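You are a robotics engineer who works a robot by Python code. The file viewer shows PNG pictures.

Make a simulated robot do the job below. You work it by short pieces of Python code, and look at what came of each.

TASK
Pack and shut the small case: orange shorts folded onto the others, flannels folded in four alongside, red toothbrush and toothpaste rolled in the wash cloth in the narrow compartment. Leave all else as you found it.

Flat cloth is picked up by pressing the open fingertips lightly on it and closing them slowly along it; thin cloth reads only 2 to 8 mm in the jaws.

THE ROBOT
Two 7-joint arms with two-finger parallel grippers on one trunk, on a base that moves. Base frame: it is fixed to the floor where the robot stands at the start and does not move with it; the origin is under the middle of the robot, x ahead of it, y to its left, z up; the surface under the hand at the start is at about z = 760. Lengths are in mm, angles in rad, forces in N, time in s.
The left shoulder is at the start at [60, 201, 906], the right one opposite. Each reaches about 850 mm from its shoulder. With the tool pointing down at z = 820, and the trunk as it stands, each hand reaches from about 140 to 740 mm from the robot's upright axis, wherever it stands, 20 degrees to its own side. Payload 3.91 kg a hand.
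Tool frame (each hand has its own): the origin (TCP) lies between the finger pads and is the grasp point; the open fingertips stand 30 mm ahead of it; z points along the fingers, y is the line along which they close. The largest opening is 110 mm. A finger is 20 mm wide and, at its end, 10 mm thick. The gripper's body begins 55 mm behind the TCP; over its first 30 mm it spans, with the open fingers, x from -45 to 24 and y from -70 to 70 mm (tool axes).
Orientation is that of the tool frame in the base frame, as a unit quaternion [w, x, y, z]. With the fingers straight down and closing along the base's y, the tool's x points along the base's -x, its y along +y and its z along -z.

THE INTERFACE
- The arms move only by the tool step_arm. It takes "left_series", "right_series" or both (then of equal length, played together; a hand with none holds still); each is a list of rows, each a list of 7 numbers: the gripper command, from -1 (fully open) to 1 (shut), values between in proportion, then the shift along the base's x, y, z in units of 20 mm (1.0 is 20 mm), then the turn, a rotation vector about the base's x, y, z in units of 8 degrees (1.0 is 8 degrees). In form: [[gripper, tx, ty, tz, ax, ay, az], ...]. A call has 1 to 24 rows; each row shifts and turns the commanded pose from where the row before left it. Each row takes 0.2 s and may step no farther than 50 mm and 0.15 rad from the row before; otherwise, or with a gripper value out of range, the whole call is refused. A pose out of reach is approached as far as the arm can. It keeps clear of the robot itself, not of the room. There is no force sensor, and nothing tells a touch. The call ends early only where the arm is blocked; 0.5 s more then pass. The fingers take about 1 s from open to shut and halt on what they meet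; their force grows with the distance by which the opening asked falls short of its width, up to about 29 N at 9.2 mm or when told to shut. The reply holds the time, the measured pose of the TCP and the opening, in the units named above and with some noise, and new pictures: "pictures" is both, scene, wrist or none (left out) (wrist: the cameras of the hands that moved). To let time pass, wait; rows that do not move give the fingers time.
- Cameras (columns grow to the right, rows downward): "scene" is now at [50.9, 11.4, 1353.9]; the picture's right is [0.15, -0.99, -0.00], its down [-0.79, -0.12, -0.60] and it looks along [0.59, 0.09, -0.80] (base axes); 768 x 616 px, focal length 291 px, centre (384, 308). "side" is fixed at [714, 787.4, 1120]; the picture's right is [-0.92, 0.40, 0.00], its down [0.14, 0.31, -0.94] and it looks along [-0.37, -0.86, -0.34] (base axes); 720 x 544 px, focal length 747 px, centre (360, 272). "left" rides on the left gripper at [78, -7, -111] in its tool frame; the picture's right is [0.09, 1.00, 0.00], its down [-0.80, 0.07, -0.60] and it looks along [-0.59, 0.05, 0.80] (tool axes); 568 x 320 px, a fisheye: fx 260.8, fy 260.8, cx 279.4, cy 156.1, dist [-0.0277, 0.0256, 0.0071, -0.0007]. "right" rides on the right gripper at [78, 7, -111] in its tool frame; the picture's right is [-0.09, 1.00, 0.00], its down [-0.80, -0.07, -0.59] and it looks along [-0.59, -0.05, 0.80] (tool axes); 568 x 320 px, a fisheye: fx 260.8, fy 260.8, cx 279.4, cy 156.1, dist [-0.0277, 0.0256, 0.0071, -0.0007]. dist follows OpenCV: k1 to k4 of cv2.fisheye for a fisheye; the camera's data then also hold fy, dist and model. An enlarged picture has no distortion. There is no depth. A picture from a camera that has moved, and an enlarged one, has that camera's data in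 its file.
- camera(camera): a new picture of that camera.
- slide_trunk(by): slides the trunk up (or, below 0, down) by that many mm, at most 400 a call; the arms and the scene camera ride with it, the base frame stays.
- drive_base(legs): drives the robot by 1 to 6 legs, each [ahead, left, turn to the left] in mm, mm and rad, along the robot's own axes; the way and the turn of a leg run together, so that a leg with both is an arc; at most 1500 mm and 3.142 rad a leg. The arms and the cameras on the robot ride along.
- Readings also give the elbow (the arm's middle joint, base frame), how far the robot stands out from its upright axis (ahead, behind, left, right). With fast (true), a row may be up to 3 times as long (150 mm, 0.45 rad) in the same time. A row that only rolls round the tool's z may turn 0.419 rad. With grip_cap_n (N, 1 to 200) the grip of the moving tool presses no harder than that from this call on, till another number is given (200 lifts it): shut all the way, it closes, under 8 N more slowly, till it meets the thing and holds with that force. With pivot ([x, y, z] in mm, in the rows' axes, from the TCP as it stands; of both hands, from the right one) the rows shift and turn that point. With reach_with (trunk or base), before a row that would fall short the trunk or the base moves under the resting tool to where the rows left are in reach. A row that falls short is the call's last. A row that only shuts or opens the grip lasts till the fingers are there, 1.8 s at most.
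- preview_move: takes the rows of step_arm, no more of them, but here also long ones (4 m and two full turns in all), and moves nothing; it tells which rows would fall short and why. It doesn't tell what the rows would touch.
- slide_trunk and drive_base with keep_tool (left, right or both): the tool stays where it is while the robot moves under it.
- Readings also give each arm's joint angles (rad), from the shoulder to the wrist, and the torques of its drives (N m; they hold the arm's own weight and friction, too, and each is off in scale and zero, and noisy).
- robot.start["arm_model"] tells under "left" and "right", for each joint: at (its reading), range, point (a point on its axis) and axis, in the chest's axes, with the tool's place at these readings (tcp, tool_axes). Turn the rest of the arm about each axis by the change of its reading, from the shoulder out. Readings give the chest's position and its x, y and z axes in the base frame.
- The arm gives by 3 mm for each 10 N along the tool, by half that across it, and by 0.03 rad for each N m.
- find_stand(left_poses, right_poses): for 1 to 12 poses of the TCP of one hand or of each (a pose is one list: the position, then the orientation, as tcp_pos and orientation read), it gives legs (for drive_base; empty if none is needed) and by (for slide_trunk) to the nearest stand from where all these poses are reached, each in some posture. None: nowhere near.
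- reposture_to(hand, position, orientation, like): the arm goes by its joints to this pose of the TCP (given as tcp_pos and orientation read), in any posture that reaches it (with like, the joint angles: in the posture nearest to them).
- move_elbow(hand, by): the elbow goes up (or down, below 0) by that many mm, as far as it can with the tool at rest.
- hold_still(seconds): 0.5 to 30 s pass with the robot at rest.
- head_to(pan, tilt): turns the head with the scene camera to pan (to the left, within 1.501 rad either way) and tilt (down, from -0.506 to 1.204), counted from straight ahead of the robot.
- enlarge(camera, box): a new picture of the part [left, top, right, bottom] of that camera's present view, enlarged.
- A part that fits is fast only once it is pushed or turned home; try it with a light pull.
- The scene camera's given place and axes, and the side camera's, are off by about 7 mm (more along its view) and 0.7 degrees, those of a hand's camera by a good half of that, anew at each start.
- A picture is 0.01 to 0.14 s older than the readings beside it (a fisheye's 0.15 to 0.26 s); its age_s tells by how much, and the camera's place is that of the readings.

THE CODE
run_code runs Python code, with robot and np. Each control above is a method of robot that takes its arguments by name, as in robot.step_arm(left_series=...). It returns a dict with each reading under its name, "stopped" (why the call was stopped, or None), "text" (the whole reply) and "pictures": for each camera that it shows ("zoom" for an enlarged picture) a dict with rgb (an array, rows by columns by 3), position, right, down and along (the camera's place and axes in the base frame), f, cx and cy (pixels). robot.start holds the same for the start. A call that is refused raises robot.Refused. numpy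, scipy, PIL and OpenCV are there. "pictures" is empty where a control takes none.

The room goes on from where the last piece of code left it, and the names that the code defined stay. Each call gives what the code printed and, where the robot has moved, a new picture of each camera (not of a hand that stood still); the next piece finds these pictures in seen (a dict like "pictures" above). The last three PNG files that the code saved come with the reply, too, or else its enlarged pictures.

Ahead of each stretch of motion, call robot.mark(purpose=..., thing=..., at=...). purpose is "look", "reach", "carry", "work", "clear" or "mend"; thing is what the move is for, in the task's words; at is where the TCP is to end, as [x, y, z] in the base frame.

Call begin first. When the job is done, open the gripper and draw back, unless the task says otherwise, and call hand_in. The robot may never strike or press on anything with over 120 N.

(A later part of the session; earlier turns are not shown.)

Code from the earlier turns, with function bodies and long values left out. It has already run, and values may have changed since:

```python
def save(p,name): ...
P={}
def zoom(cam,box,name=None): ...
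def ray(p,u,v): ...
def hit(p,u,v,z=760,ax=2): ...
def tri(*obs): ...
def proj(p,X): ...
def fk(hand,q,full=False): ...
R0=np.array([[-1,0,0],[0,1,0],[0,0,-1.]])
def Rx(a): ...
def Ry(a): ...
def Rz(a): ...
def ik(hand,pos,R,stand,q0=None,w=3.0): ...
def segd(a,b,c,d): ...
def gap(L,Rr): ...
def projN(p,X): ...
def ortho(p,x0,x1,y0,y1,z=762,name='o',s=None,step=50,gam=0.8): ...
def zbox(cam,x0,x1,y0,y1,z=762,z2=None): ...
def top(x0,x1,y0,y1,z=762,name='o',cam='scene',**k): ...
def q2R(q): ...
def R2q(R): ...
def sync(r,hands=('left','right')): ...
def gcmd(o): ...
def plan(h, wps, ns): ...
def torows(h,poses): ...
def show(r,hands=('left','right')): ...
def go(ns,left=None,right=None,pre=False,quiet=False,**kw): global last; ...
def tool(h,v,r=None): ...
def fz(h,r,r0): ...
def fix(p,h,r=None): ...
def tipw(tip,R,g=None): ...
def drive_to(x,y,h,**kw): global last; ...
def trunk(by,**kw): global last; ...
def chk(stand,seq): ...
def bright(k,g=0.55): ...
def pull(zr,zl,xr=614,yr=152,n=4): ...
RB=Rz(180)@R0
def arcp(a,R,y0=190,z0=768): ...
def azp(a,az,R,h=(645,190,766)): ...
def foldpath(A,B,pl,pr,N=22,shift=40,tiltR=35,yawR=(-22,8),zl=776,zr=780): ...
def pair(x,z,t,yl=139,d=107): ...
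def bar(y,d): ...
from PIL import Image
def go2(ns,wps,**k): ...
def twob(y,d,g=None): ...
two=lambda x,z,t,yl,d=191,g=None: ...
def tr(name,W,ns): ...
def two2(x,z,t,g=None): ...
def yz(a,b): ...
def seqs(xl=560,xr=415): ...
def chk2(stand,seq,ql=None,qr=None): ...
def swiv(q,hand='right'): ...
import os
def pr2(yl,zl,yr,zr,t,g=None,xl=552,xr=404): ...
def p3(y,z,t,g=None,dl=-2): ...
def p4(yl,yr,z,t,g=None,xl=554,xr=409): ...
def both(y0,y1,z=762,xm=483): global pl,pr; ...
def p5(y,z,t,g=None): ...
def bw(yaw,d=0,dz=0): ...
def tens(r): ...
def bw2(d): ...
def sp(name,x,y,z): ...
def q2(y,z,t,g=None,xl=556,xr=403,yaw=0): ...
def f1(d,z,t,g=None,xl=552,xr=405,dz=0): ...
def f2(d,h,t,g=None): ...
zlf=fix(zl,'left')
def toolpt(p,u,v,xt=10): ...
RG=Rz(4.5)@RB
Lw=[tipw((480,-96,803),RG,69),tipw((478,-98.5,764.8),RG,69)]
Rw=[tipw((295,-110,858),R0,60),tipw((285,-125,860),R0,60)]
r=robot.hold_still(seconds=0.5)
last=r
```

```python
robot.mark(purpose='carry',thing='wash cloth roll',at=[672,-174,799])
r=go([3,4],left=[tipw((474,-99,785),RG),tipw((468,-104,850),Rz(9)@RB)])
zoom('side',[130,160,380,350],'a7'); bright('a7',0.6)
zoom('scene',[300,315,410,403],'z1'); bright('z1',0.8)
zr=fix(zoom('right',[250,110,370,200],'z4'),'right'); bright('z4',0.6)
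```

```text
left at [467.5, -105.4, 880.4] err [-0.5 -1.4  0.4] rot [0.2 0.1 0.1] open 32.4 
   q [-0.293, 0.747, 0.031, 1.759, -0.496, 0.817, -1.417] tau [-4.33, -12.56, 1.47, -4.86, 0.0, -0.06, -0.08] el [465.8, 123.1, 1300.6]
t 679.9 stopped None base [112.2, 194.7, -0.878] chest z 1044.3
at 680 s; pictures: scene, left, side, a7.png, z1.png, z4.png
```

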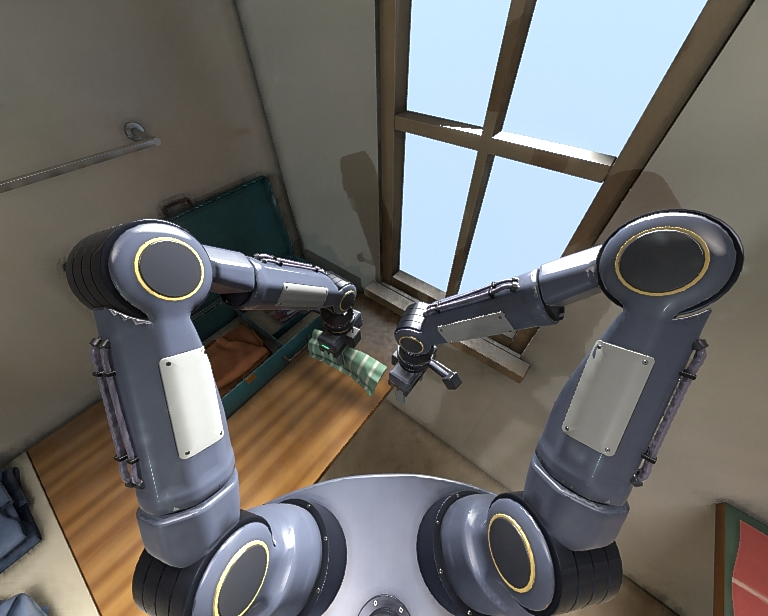

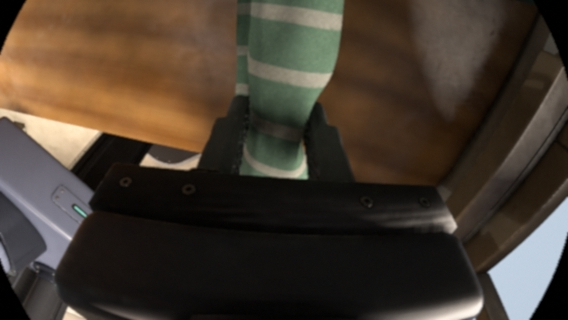

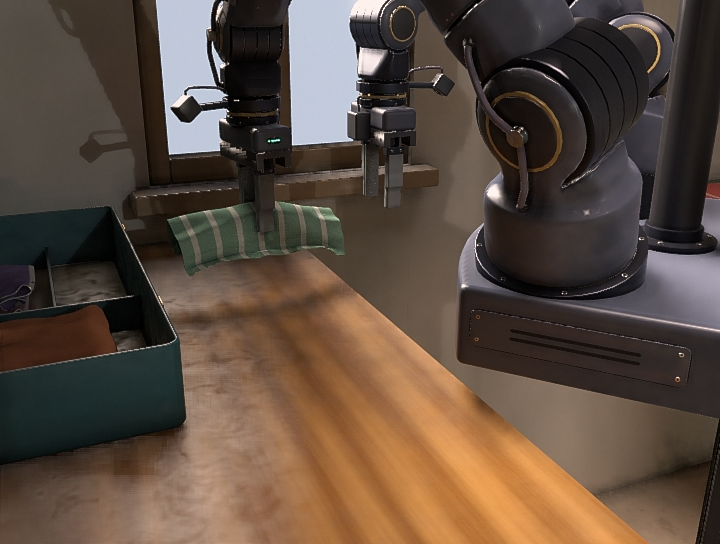

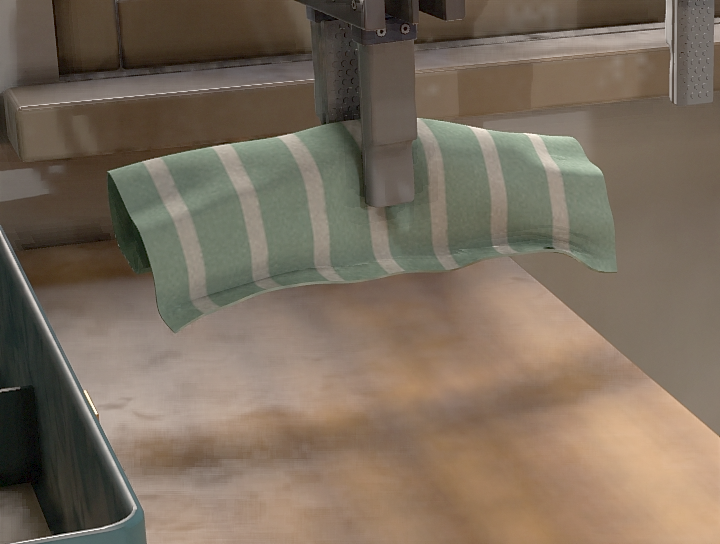

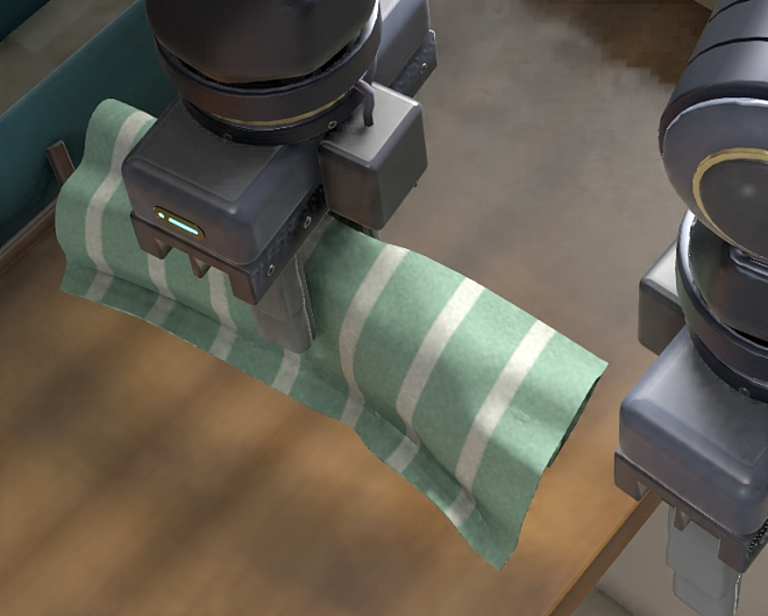

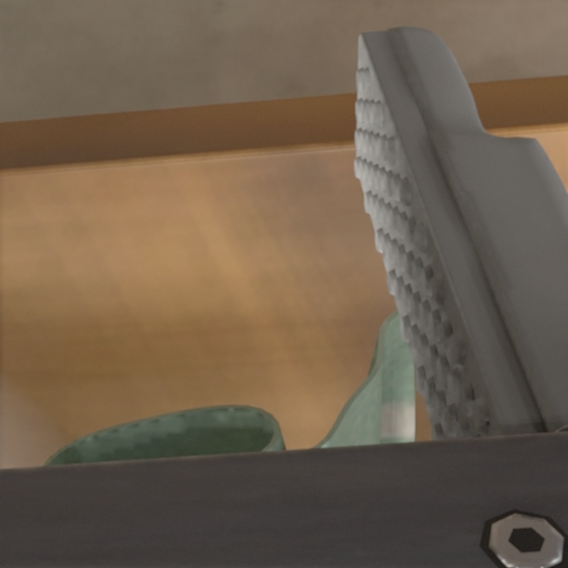

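```python
Rm=q2R(last['left_orientation']); tip=np.array(last['left_tcp_pos'])+30*Rm[:,2]
for nm,a,b in [('far tail',(175,332),(62,290)),('near tail',(617,272),(503,570)),('far top R',(108,172),(100,100)),('near top R',(573,138),(607,365)),('mid tail',(397,273),(280,392))]:
    x,e=tri(('a7',*a),('z1',*b)); x=x+[0,7,5]; print(nm,x,e,'tool',(Rm.T@(x-tip)).round(0))
RC=Rz(90)@RB
W=[tipw((500,-125,900),Rz(35)@RB),tipw((600,-165,915),Rz(78)@RB),tipw((682,-174,905),RC),tipw((686,-174,850),RC),tipw((672,-174,768),RC)]
go([4,6,4,3,4],left=W,pre=True)
```

```text
far tail [568.3 -59.6 813.4] [1.0, 1.0] tool [107. -29.  37.]
near tail [360.5 -76.9 806.3] [0.4, 0.4] tool [-101.  -45.   44.]
far top R [ 583.  -109.2  872.1] [1.7, 1.7] tool [113.  22. -22.]
near top R [ 360.3 -140.8  856.3] [4.0, 4.0] tool [-111.   18.   -6.]
mid tail [466.2 -76.1 820.5] [0.8, 0.8] tool [  3. -29.  30.]
left max step 26.5 mm 0.125 rad
every row is in reach
at 680 s; pictures: scene, side
```

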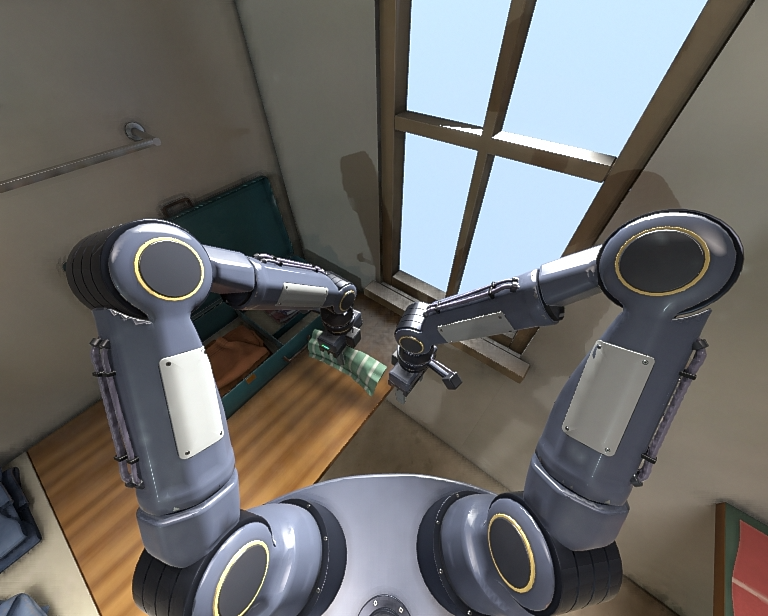

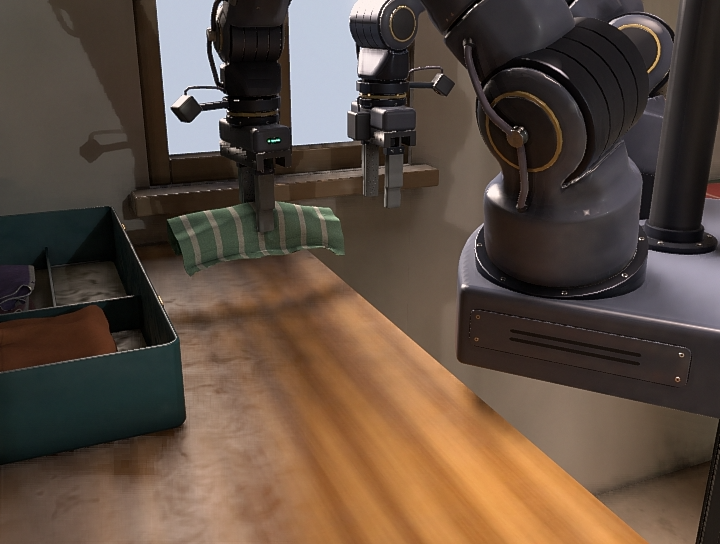

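```python
W=[tipw((495,-122,897),Rz(35)@RB),tipw((595,-163,912),Rz(76)@RB),tipw((686,-175,900),RC)]
r=go([4,6,5],left=W); print(r['stands out'])
zoom('side',[0,90,240,330],'a7'); bright('a7',0.6)
zoom('scene',[255,255,375,351],'z1'); bright('z1',0.7)
pl=fix(robot.camera(camera='left')['pictures']['left'],'left')
ortho(pl,600,760,-240,-20,842,'a4',step=10,s=4,gam=0.5); ortho(pl,600,760,-240,-20,798,'a5',step=10,s=4,gam=0.5)
Image.fromarray(np.vstack([np.array(Image.open('a4.png')),np.array(Image.open('a5.png'))])).save('o5.png'); os.remove('a4.png'); os.remove('a5.png')
```

```text
left at [685.8, -175.9, 930.2] err [-0.2 -0.9  0.2] rot [0.1 0.2 0.2] open 32.1 
   q [-0.138, 1.038, -0.222, 0.826, -0.166, 1.302, -0.627] tau [-6.97, -18.16, 0.2, -6.47, -0.04, -0.06, -0.01] el [511.2, 68.7, 1217.3]
t 683.4 stopped None base [112.2, 194.7, -0.878] chest z 1045.3
[705.0, 287.0, 287.0, 355.0]
a4 px->mm: x=760-row/4.000, y=-20-col/4.000
a5 px->mm: x=760-row/4.000, y=-20-col/4.000
at 684 s; pictures: scene, left, side, a7.png, z1.png, o5.png
```

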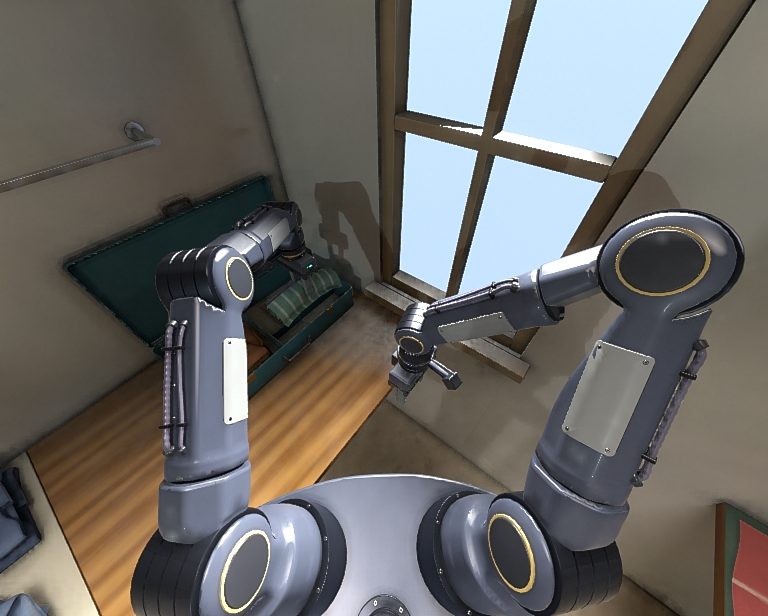

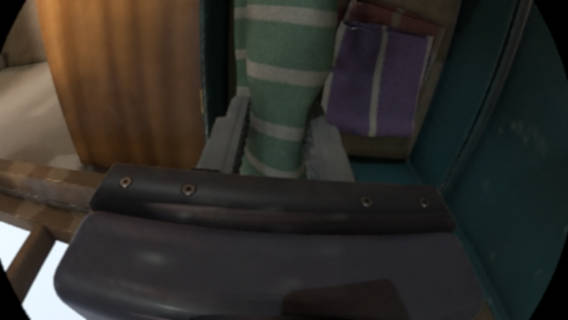

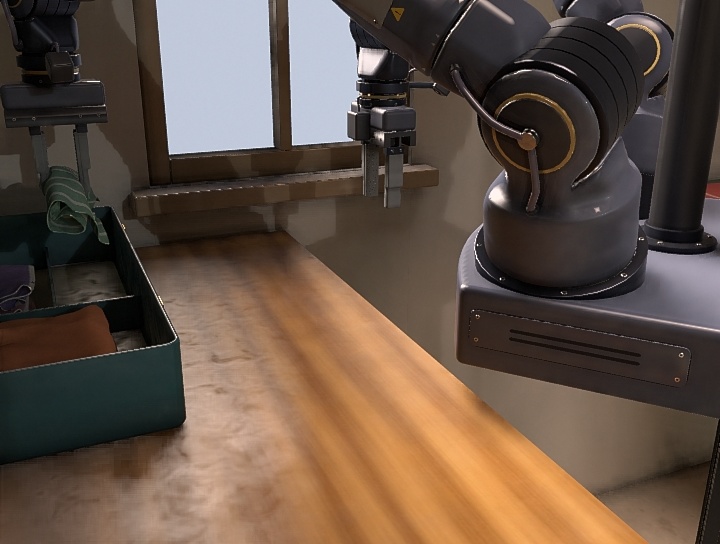

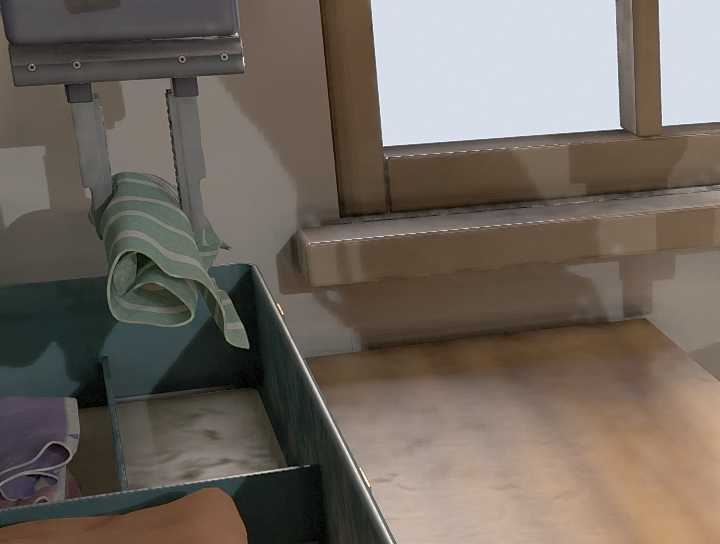

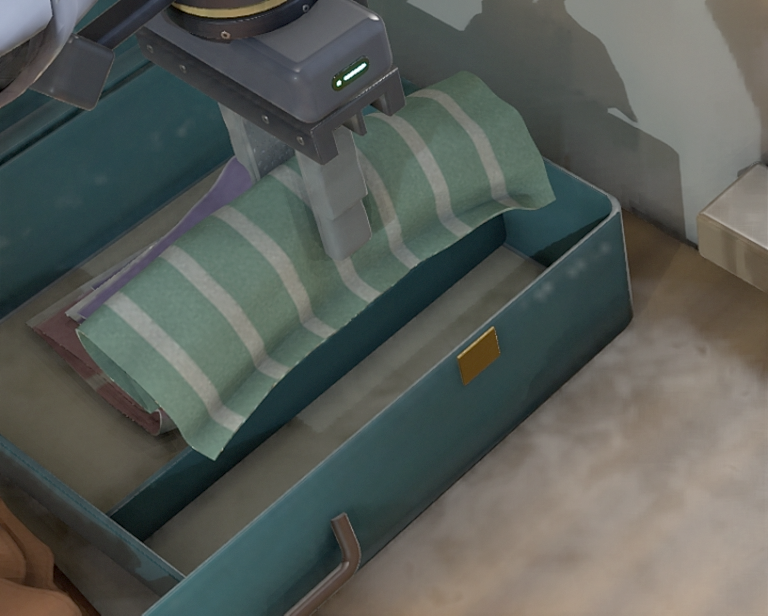

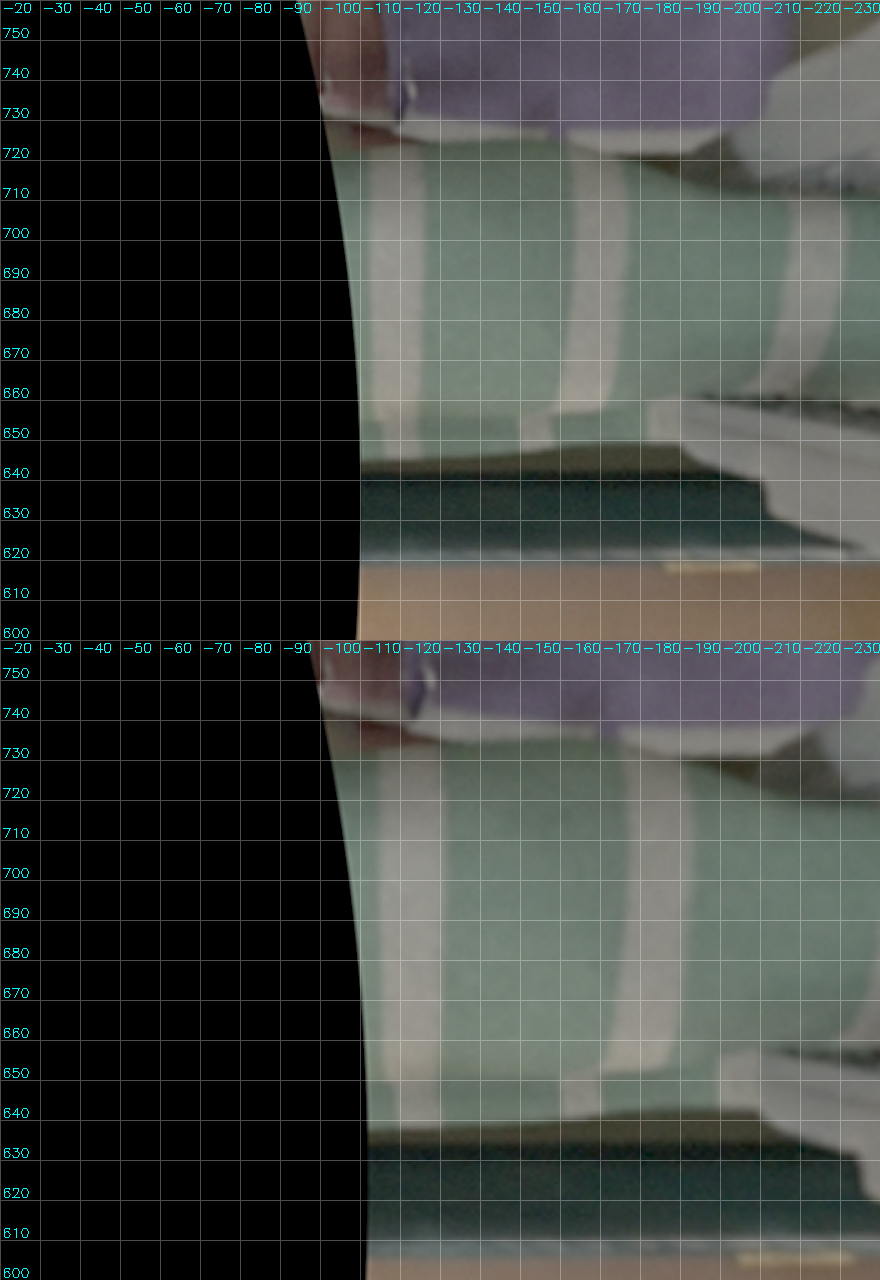

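```python
zoom('side',[35,185,125,255],'a8'); bright('a8',0.5)
r0=last
r=go([3,3],left=[tipw((685,-175,852),RC),tipw((678,-175,812),RC)]); r1=r
zoom('side',[0,190,200,340],'a7'); bright('a7',0.55)
zoom('scene',[255,262,375,358],'z1'); bright('z1',0.7)
```

```text
left at [677.5, -175.5, 842.2] err [-0.5 -0.5  0.2] rot [ 0.2 -0.   0.1] open 32.1 
   q [-0.117, 1.141, -0.248, 0.918, -0.141, 1.101, -0.62] tau [-6.4, -18.42, 0.09, -6.46, -0.03, -0.01, -0.11] el [511.6, 52.2, 1189.5]
t 685.9 stopped None base [112.2, 194.7, -0.878] chest z 1045.4
at 686 s; pictures: scene, left, side, a8.png, a7.png, z1.png
```

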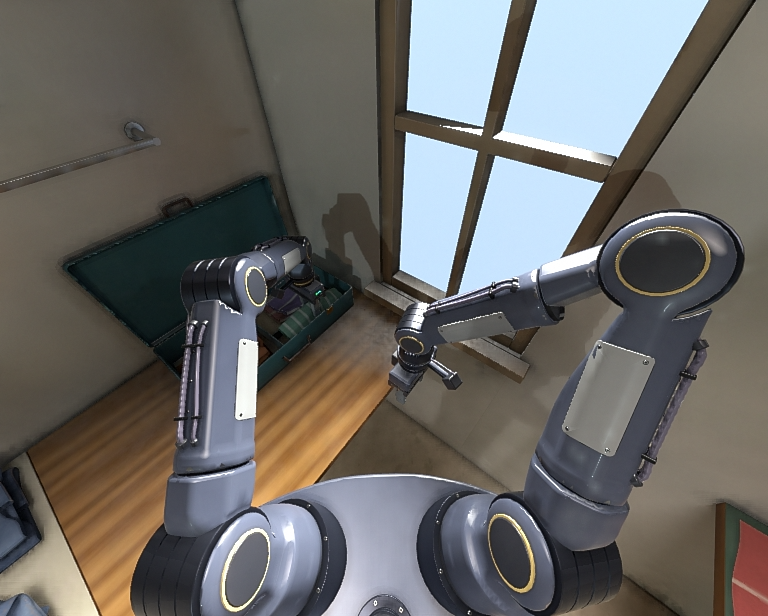

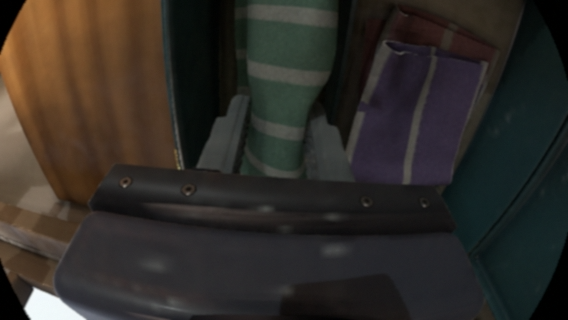

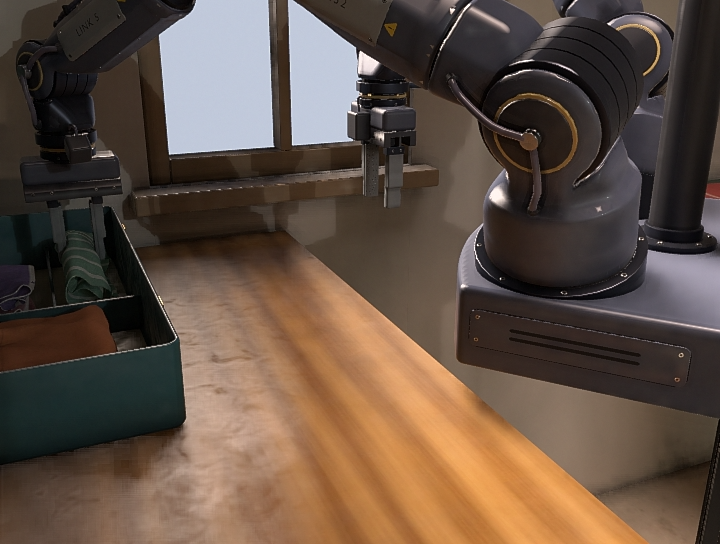

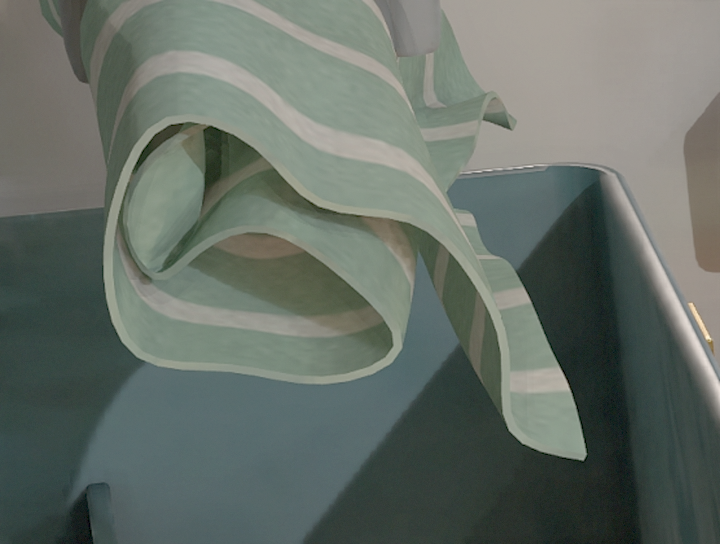

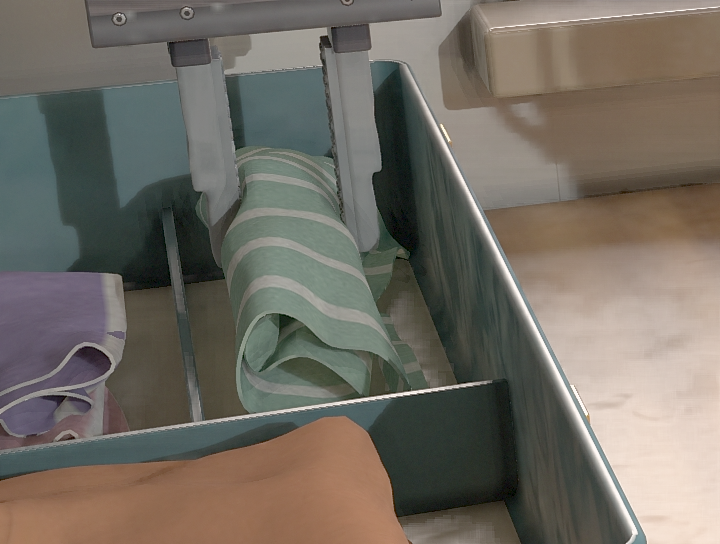

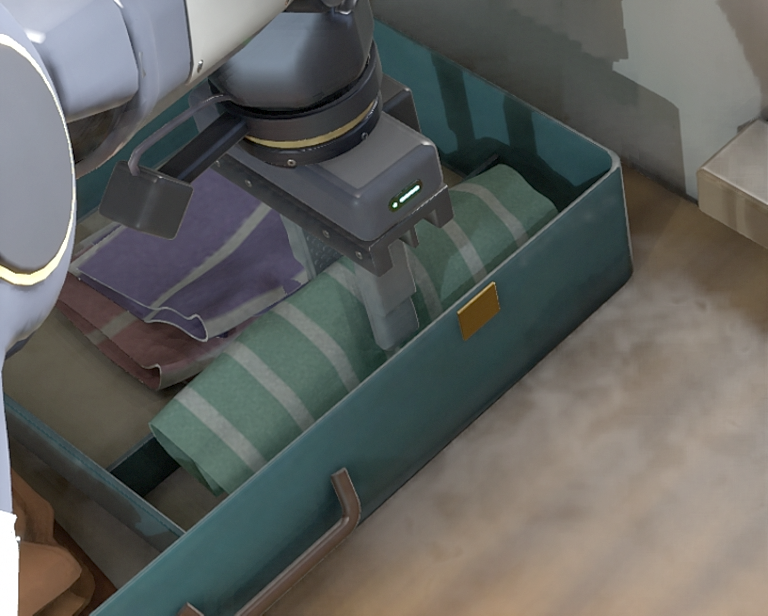

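```python
r=go([3,2],left=[tipw((675.5,-175,779),RC),tipw((675,-175,770),RC)]); print(fz('left',r,r1))
zoom('side',[0,190,200,340],'a7'); bright('a7',0.55)
zl=fix(zoom('left',[150,0,410,190],'z3'),'left'); bright('z3',0.5)
```

```text
left at [675.2, -176.2, 801.8] err [ 0.2 -1.2  1.8] rot [0.1 0.2 0.1] open 32.1 
   q [-0.094, 1.208, -0.243, 0.922, -0.141, 1.03, -0.616] tau [-6.06, -17.01, -0.48, -5.32, -0.18, -0.13, -0.02] el [519.5, 45.6, 1169.2]
t 687.6 stopped None base [112.2, 194.7, -0.878] chest z 1045.4
[-0.8  0.2 -2.4]
at 688 s; pictures: scene, left, side, a7.png, z3.png
```

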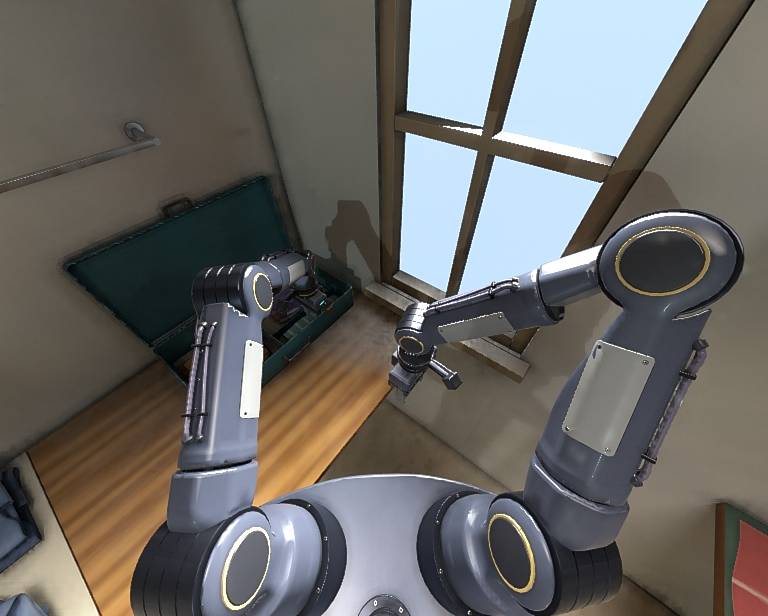

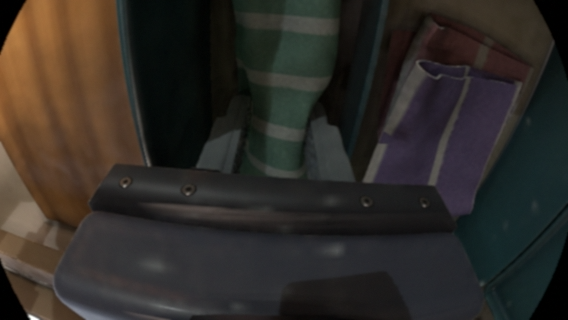

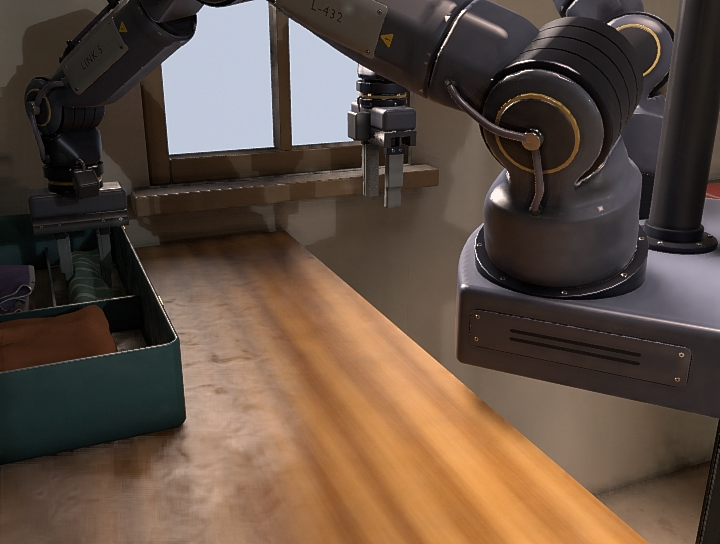

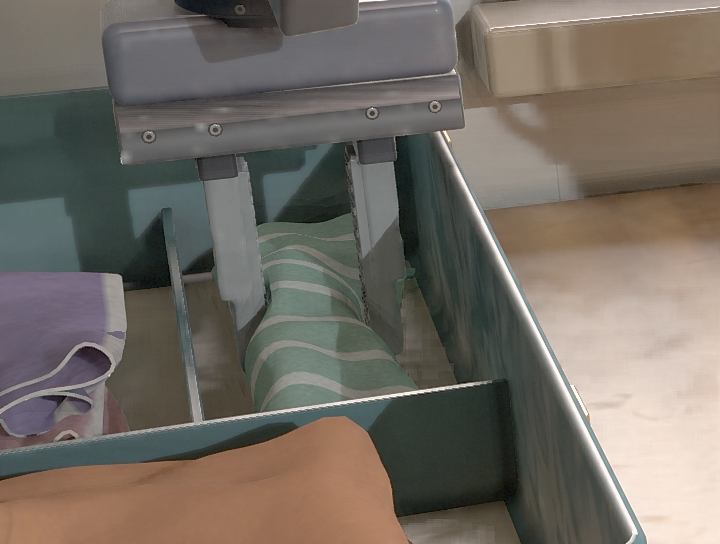

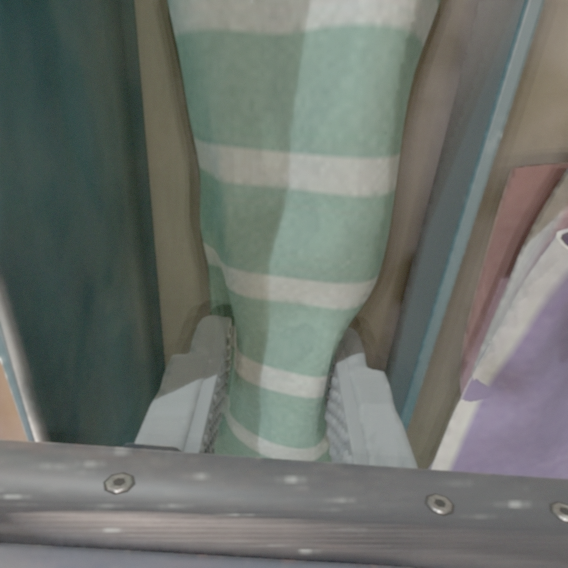

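```python
robot.mark(purpose='clear',thing='wash cloth roll',at=[672,-160,920])
go([2],left=[tipw((674.5,-175,771),RC,45)],quiet=True,grip_cap_n=200)
r=go([4,2],left=[tipw((674,-175,835),RC,45),tipw((672,-160,890),RC,45)])
zoom('side',[0,190,200,340],'a7'); bright('a7',0.55)
zl=fix(zoom('left',[170,0,400,190],'z3'),'left'); bright('z3',0.5)
zoom('scene',[255,262,375,358],'z1'); bright('z1',0.7)
```

```text
left at [671.3, -161.3, 920.3] err [-0.7 -1.3  0.3] rot [0.2 0.3 0.1] open 44.8 
   q [-0.161, 0.981, -0.243, 0.979, -0.155, 1.21, -0.616] tau [-5.99, -17.04, 0.3, -6.54, 0.02, -0.01, -0.09] el [498.8, 79.4, 1236.0]
t 690.4 stopped None base [112.2, 194.7, -0.878] chest z 1045.3
at 690 s; pictures: scene, left, side, a7.png, z3.png, z1.png
```

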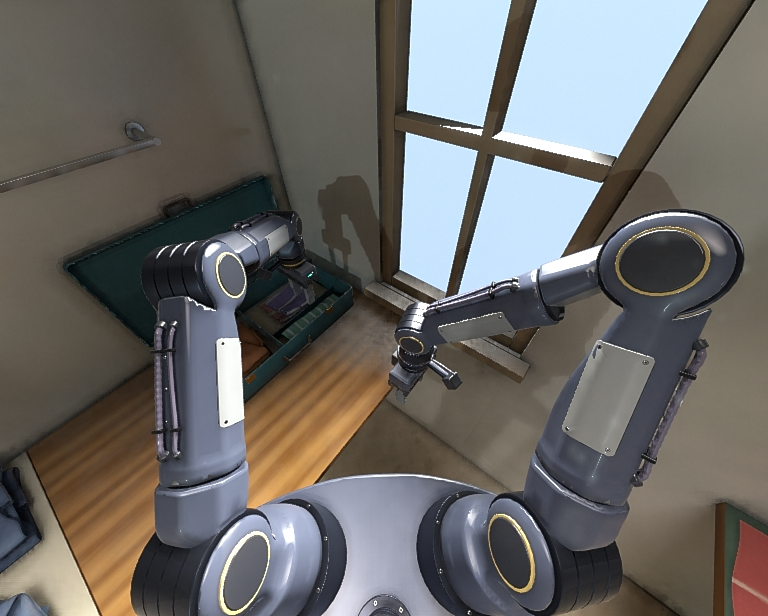

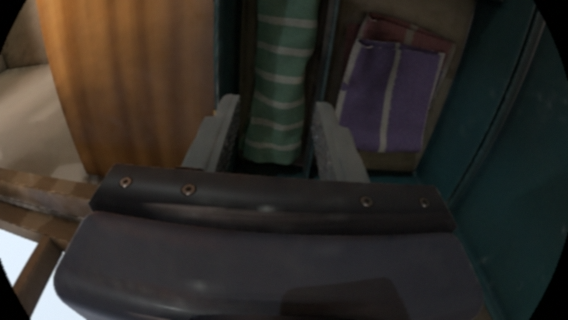

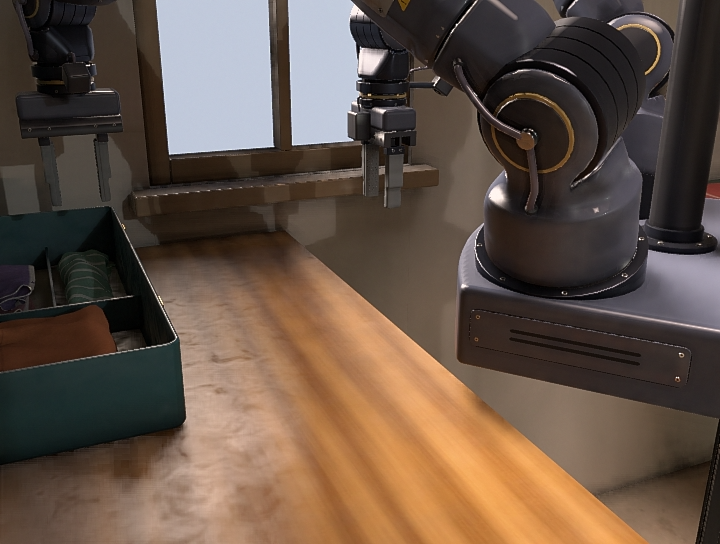

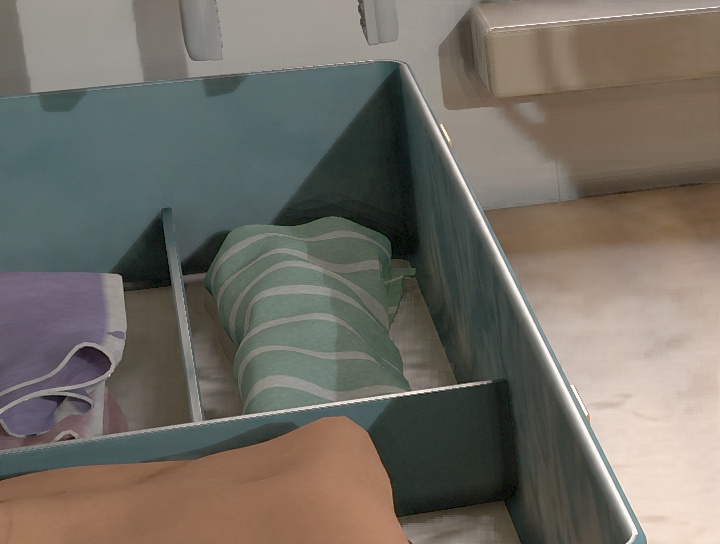

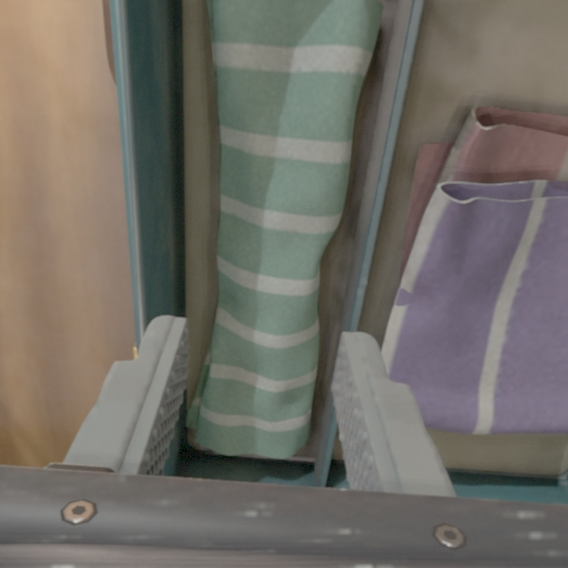

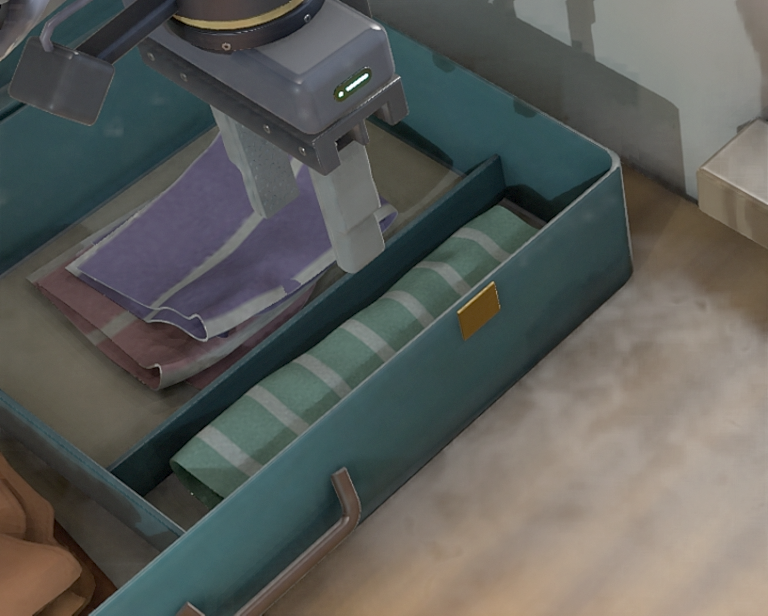

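```python
zoom('scene',[50,150,320,366],'b1'); bright('b1',0.6)
zoom('scene',[145,180,215,236],'b2'); bright('b2',0.55)
zoom('scene',[235,165,305,221],'b3'); bright('b3',0.55)
print(P['b1']['position'], last['chest position'])
```

```text
[ 147.8  147.6 1498.8] [116.0, 192.2, 1045.3]
at 690 s; pictures: b1.png, b2.png, b3.png
```

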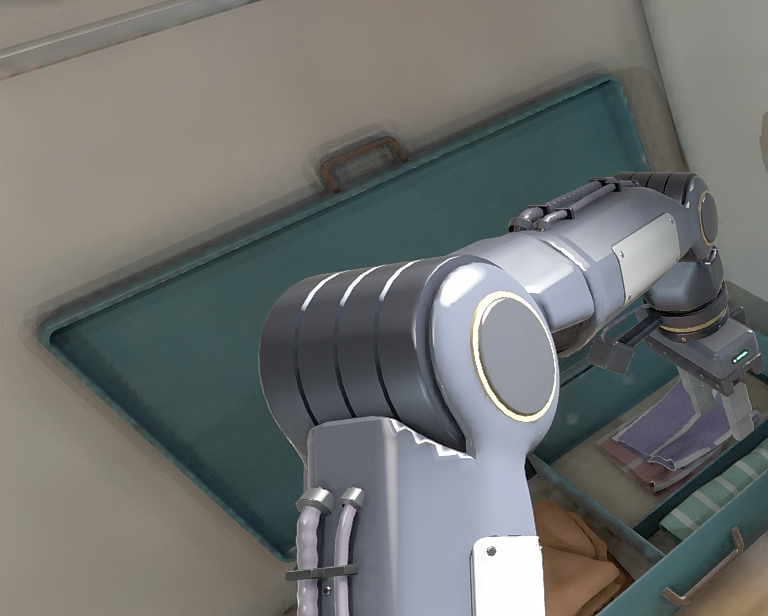

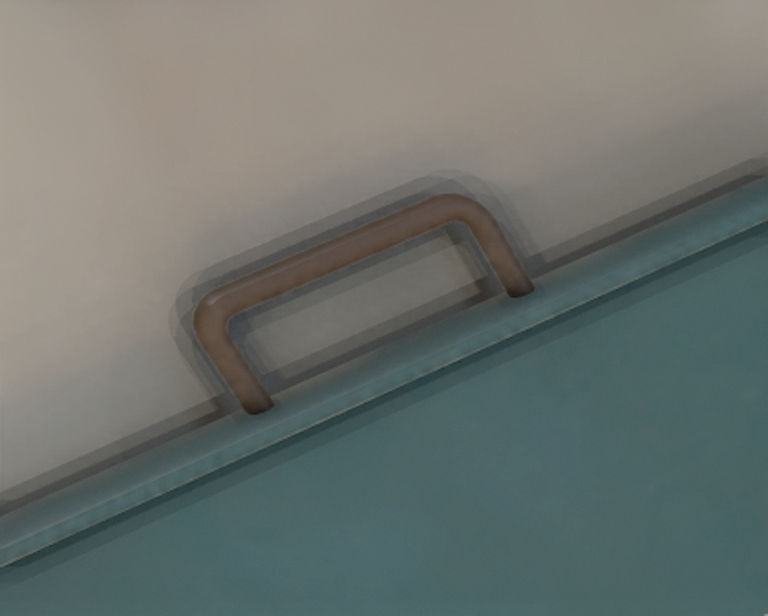

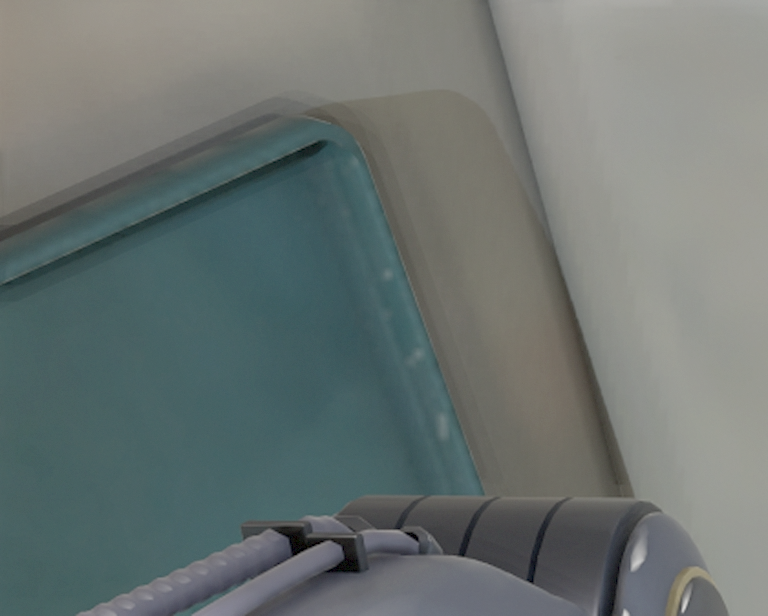

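```python
for k in ['z12','z8','s0','s2']: print(k,P[k]['position'],P[k]['f'],P[k]['rgb'].shape)
Image.fromarray((255*(P['z12']['rgb']/255.)**0.6).astype('u1')).save('b4.png')
zl=fix(zoom('left',[370,0,568,250],'b5'),'left'); bright('b5',0.5)
zoom('scene',[135,315,205,371],'b6'); bright('b6',0.5)
```

```text
z12 [ 217.4  145.  1597.6] 604.2 (616, 768, 3)
z8 [ 169.3  315.  1482.2] 687.9 (616, 768, 3)
s0 [  50.9   11.4 1353.9] 291.1 (616, 768, 3)
s2 [ 169.3  315.  1482.2] 291.1 (616, 768, 3)
at 690 s; pictures: b4.png, b5.png, b6.png
```

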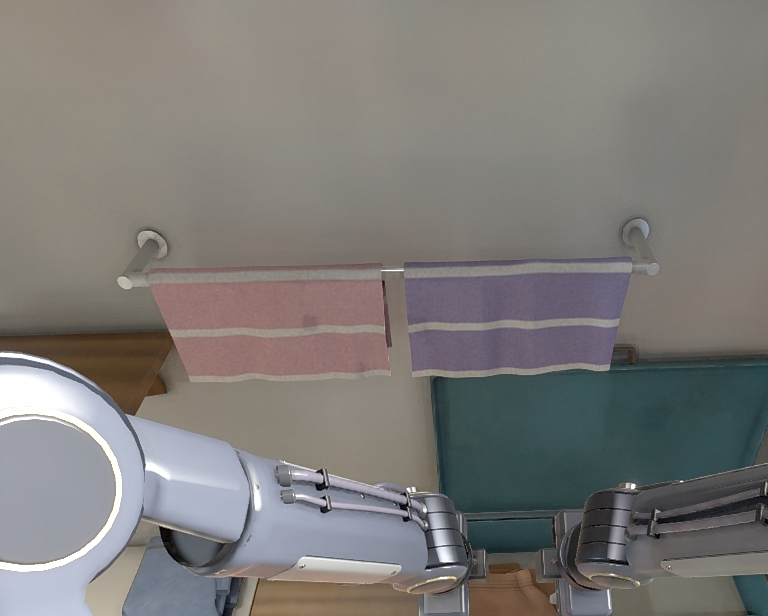

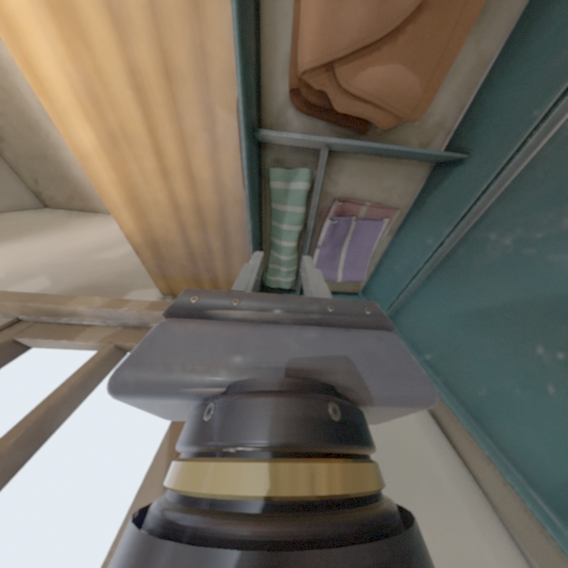

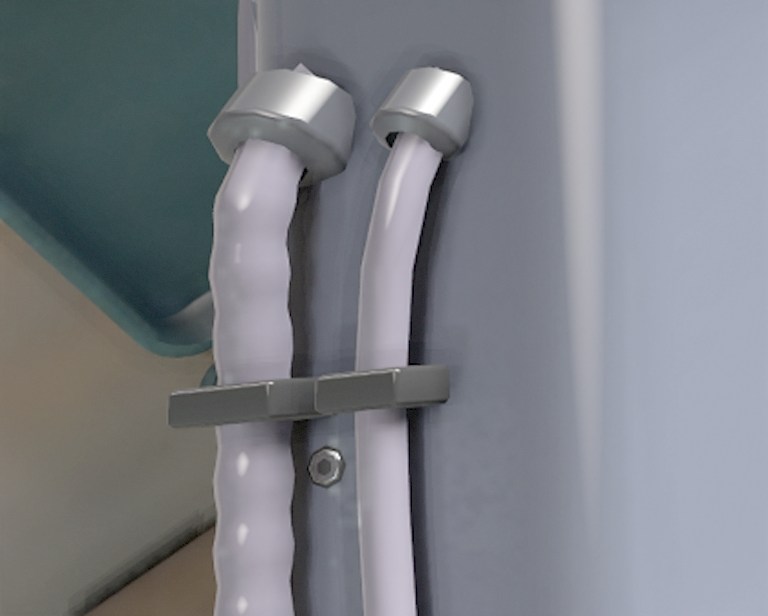

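```python
for nm,uv in [('bar L',(213,312)),('bar R',(457,207)),('foot L',(259,408)),('foot R',(521,291))]:
    print(nm,[hit('b2',*uv,x,0).round(0) for x in (930,940,950)])
print('z12',tri(('b2',457,207),('z12',633,347)))
def RT(th): return Ry(-th)@RC
W=[tipw((730,-120,1000),RT(32),30),tipw((815,-75,1110),RT(66),22),tipw((865,-60,1150),RT(80),22)]
go([5,5,4],left=W,pre=True)
arc=[tipw((907-305*np.sin(np.radians(p)),-60,845+305*np.cos(np.radians(p))),RT(t),8) for p,t in [(-6,80),(15,72),(35,65),(55,62),(75,62),(90,62)]]
go([5,5,4,3,4,4,4,4,4],left=W+arc,pre=True)
```

```text
bar L [array([ 930.,  -38., 1141.]), array([ 940.,  -41., 1136.]), array([ 950.,  -43., 1131.])]
bar R [array([ 930.,  -92., 1141.]), array([ 940.,  -95., 1136.]), array([ 950.,  -99., 1132.])]
foot L [array([ 930.,  -36., 1119.]), array([ 940.,  -38., 1114.]), array([ 950.,  -41., 1109.])]
foot R [array([ 930.,  -96., 1119.]), array([ 940.,  -99., 1114.]), array([ 950., -102., 1110.])]
z12 (array([ 984.1, -107.8, 1116.2]), [1.1, 1.1])
left max step 28.4 mm 0.119 rad
every row is in reach
left max step 36.2 mm 0.119 rad
every row is in reach
at 690 s; pictures: scene, side
```

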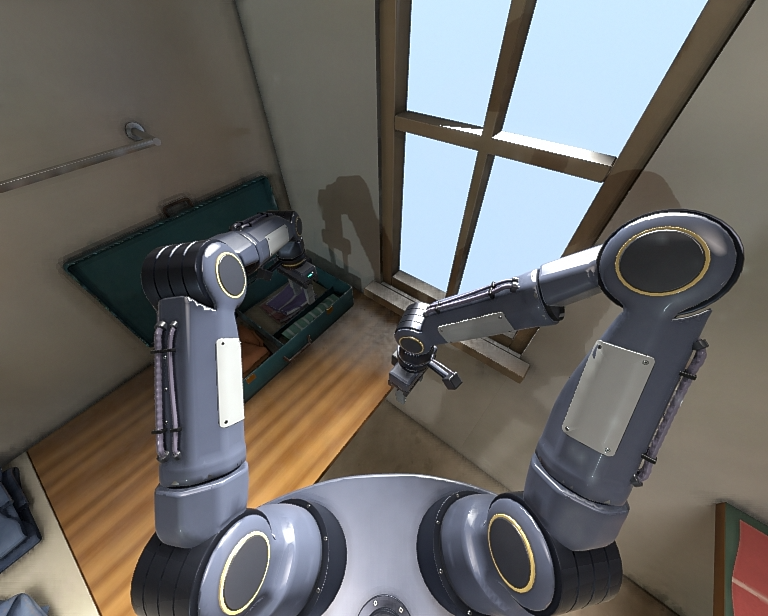

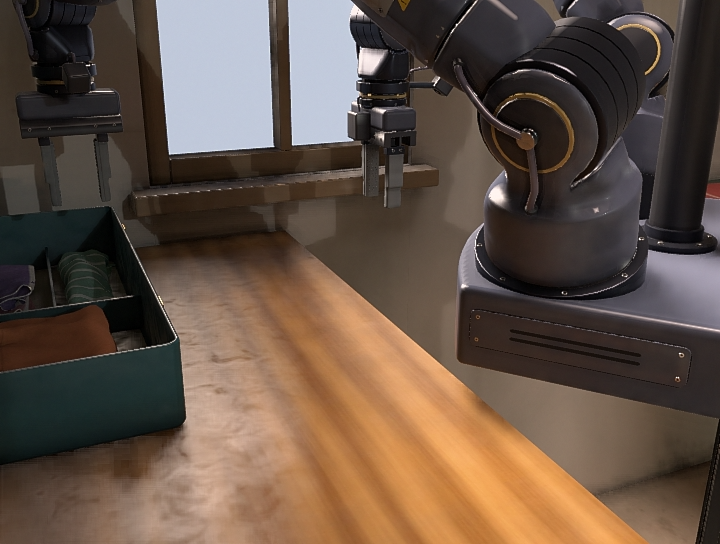

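```python
robot.mark(purpose='reach',thing='lid of the small case',at=[912,-60,1142])
r=go([5,5,4],left=W); print(r['stands out'])
zl=fix(zoom('left',[220,40,340,160],'b5'),'left'); P['b5']=zl; bright('b5',0.55); rA=r
zoom('scene',[145,180,215,236],'b6'); bright('b6',0.55)
```

```text
left at [835.3, -59.8, 1155.6] err [-0.2  0.2  0.4] rot [-0.1 -0.   0. ] open 21.6 
   q [-0.733, 0.955, -1.297, 1.44, -1.302, 0.393, 0.438] tau [-5.61, -11.24, -5.38, -5.78, -0.48, 0.35, -0.01] el [356.4, 51.7, 1291.3]
t 693.7 stopped None base [112.2, 194.7, -0.878] chest z 1044.8
[686.0, 287.0, 422.0, 356.0]
at 694 s; pictures: scene, left, side, b5.png, b6.png
```

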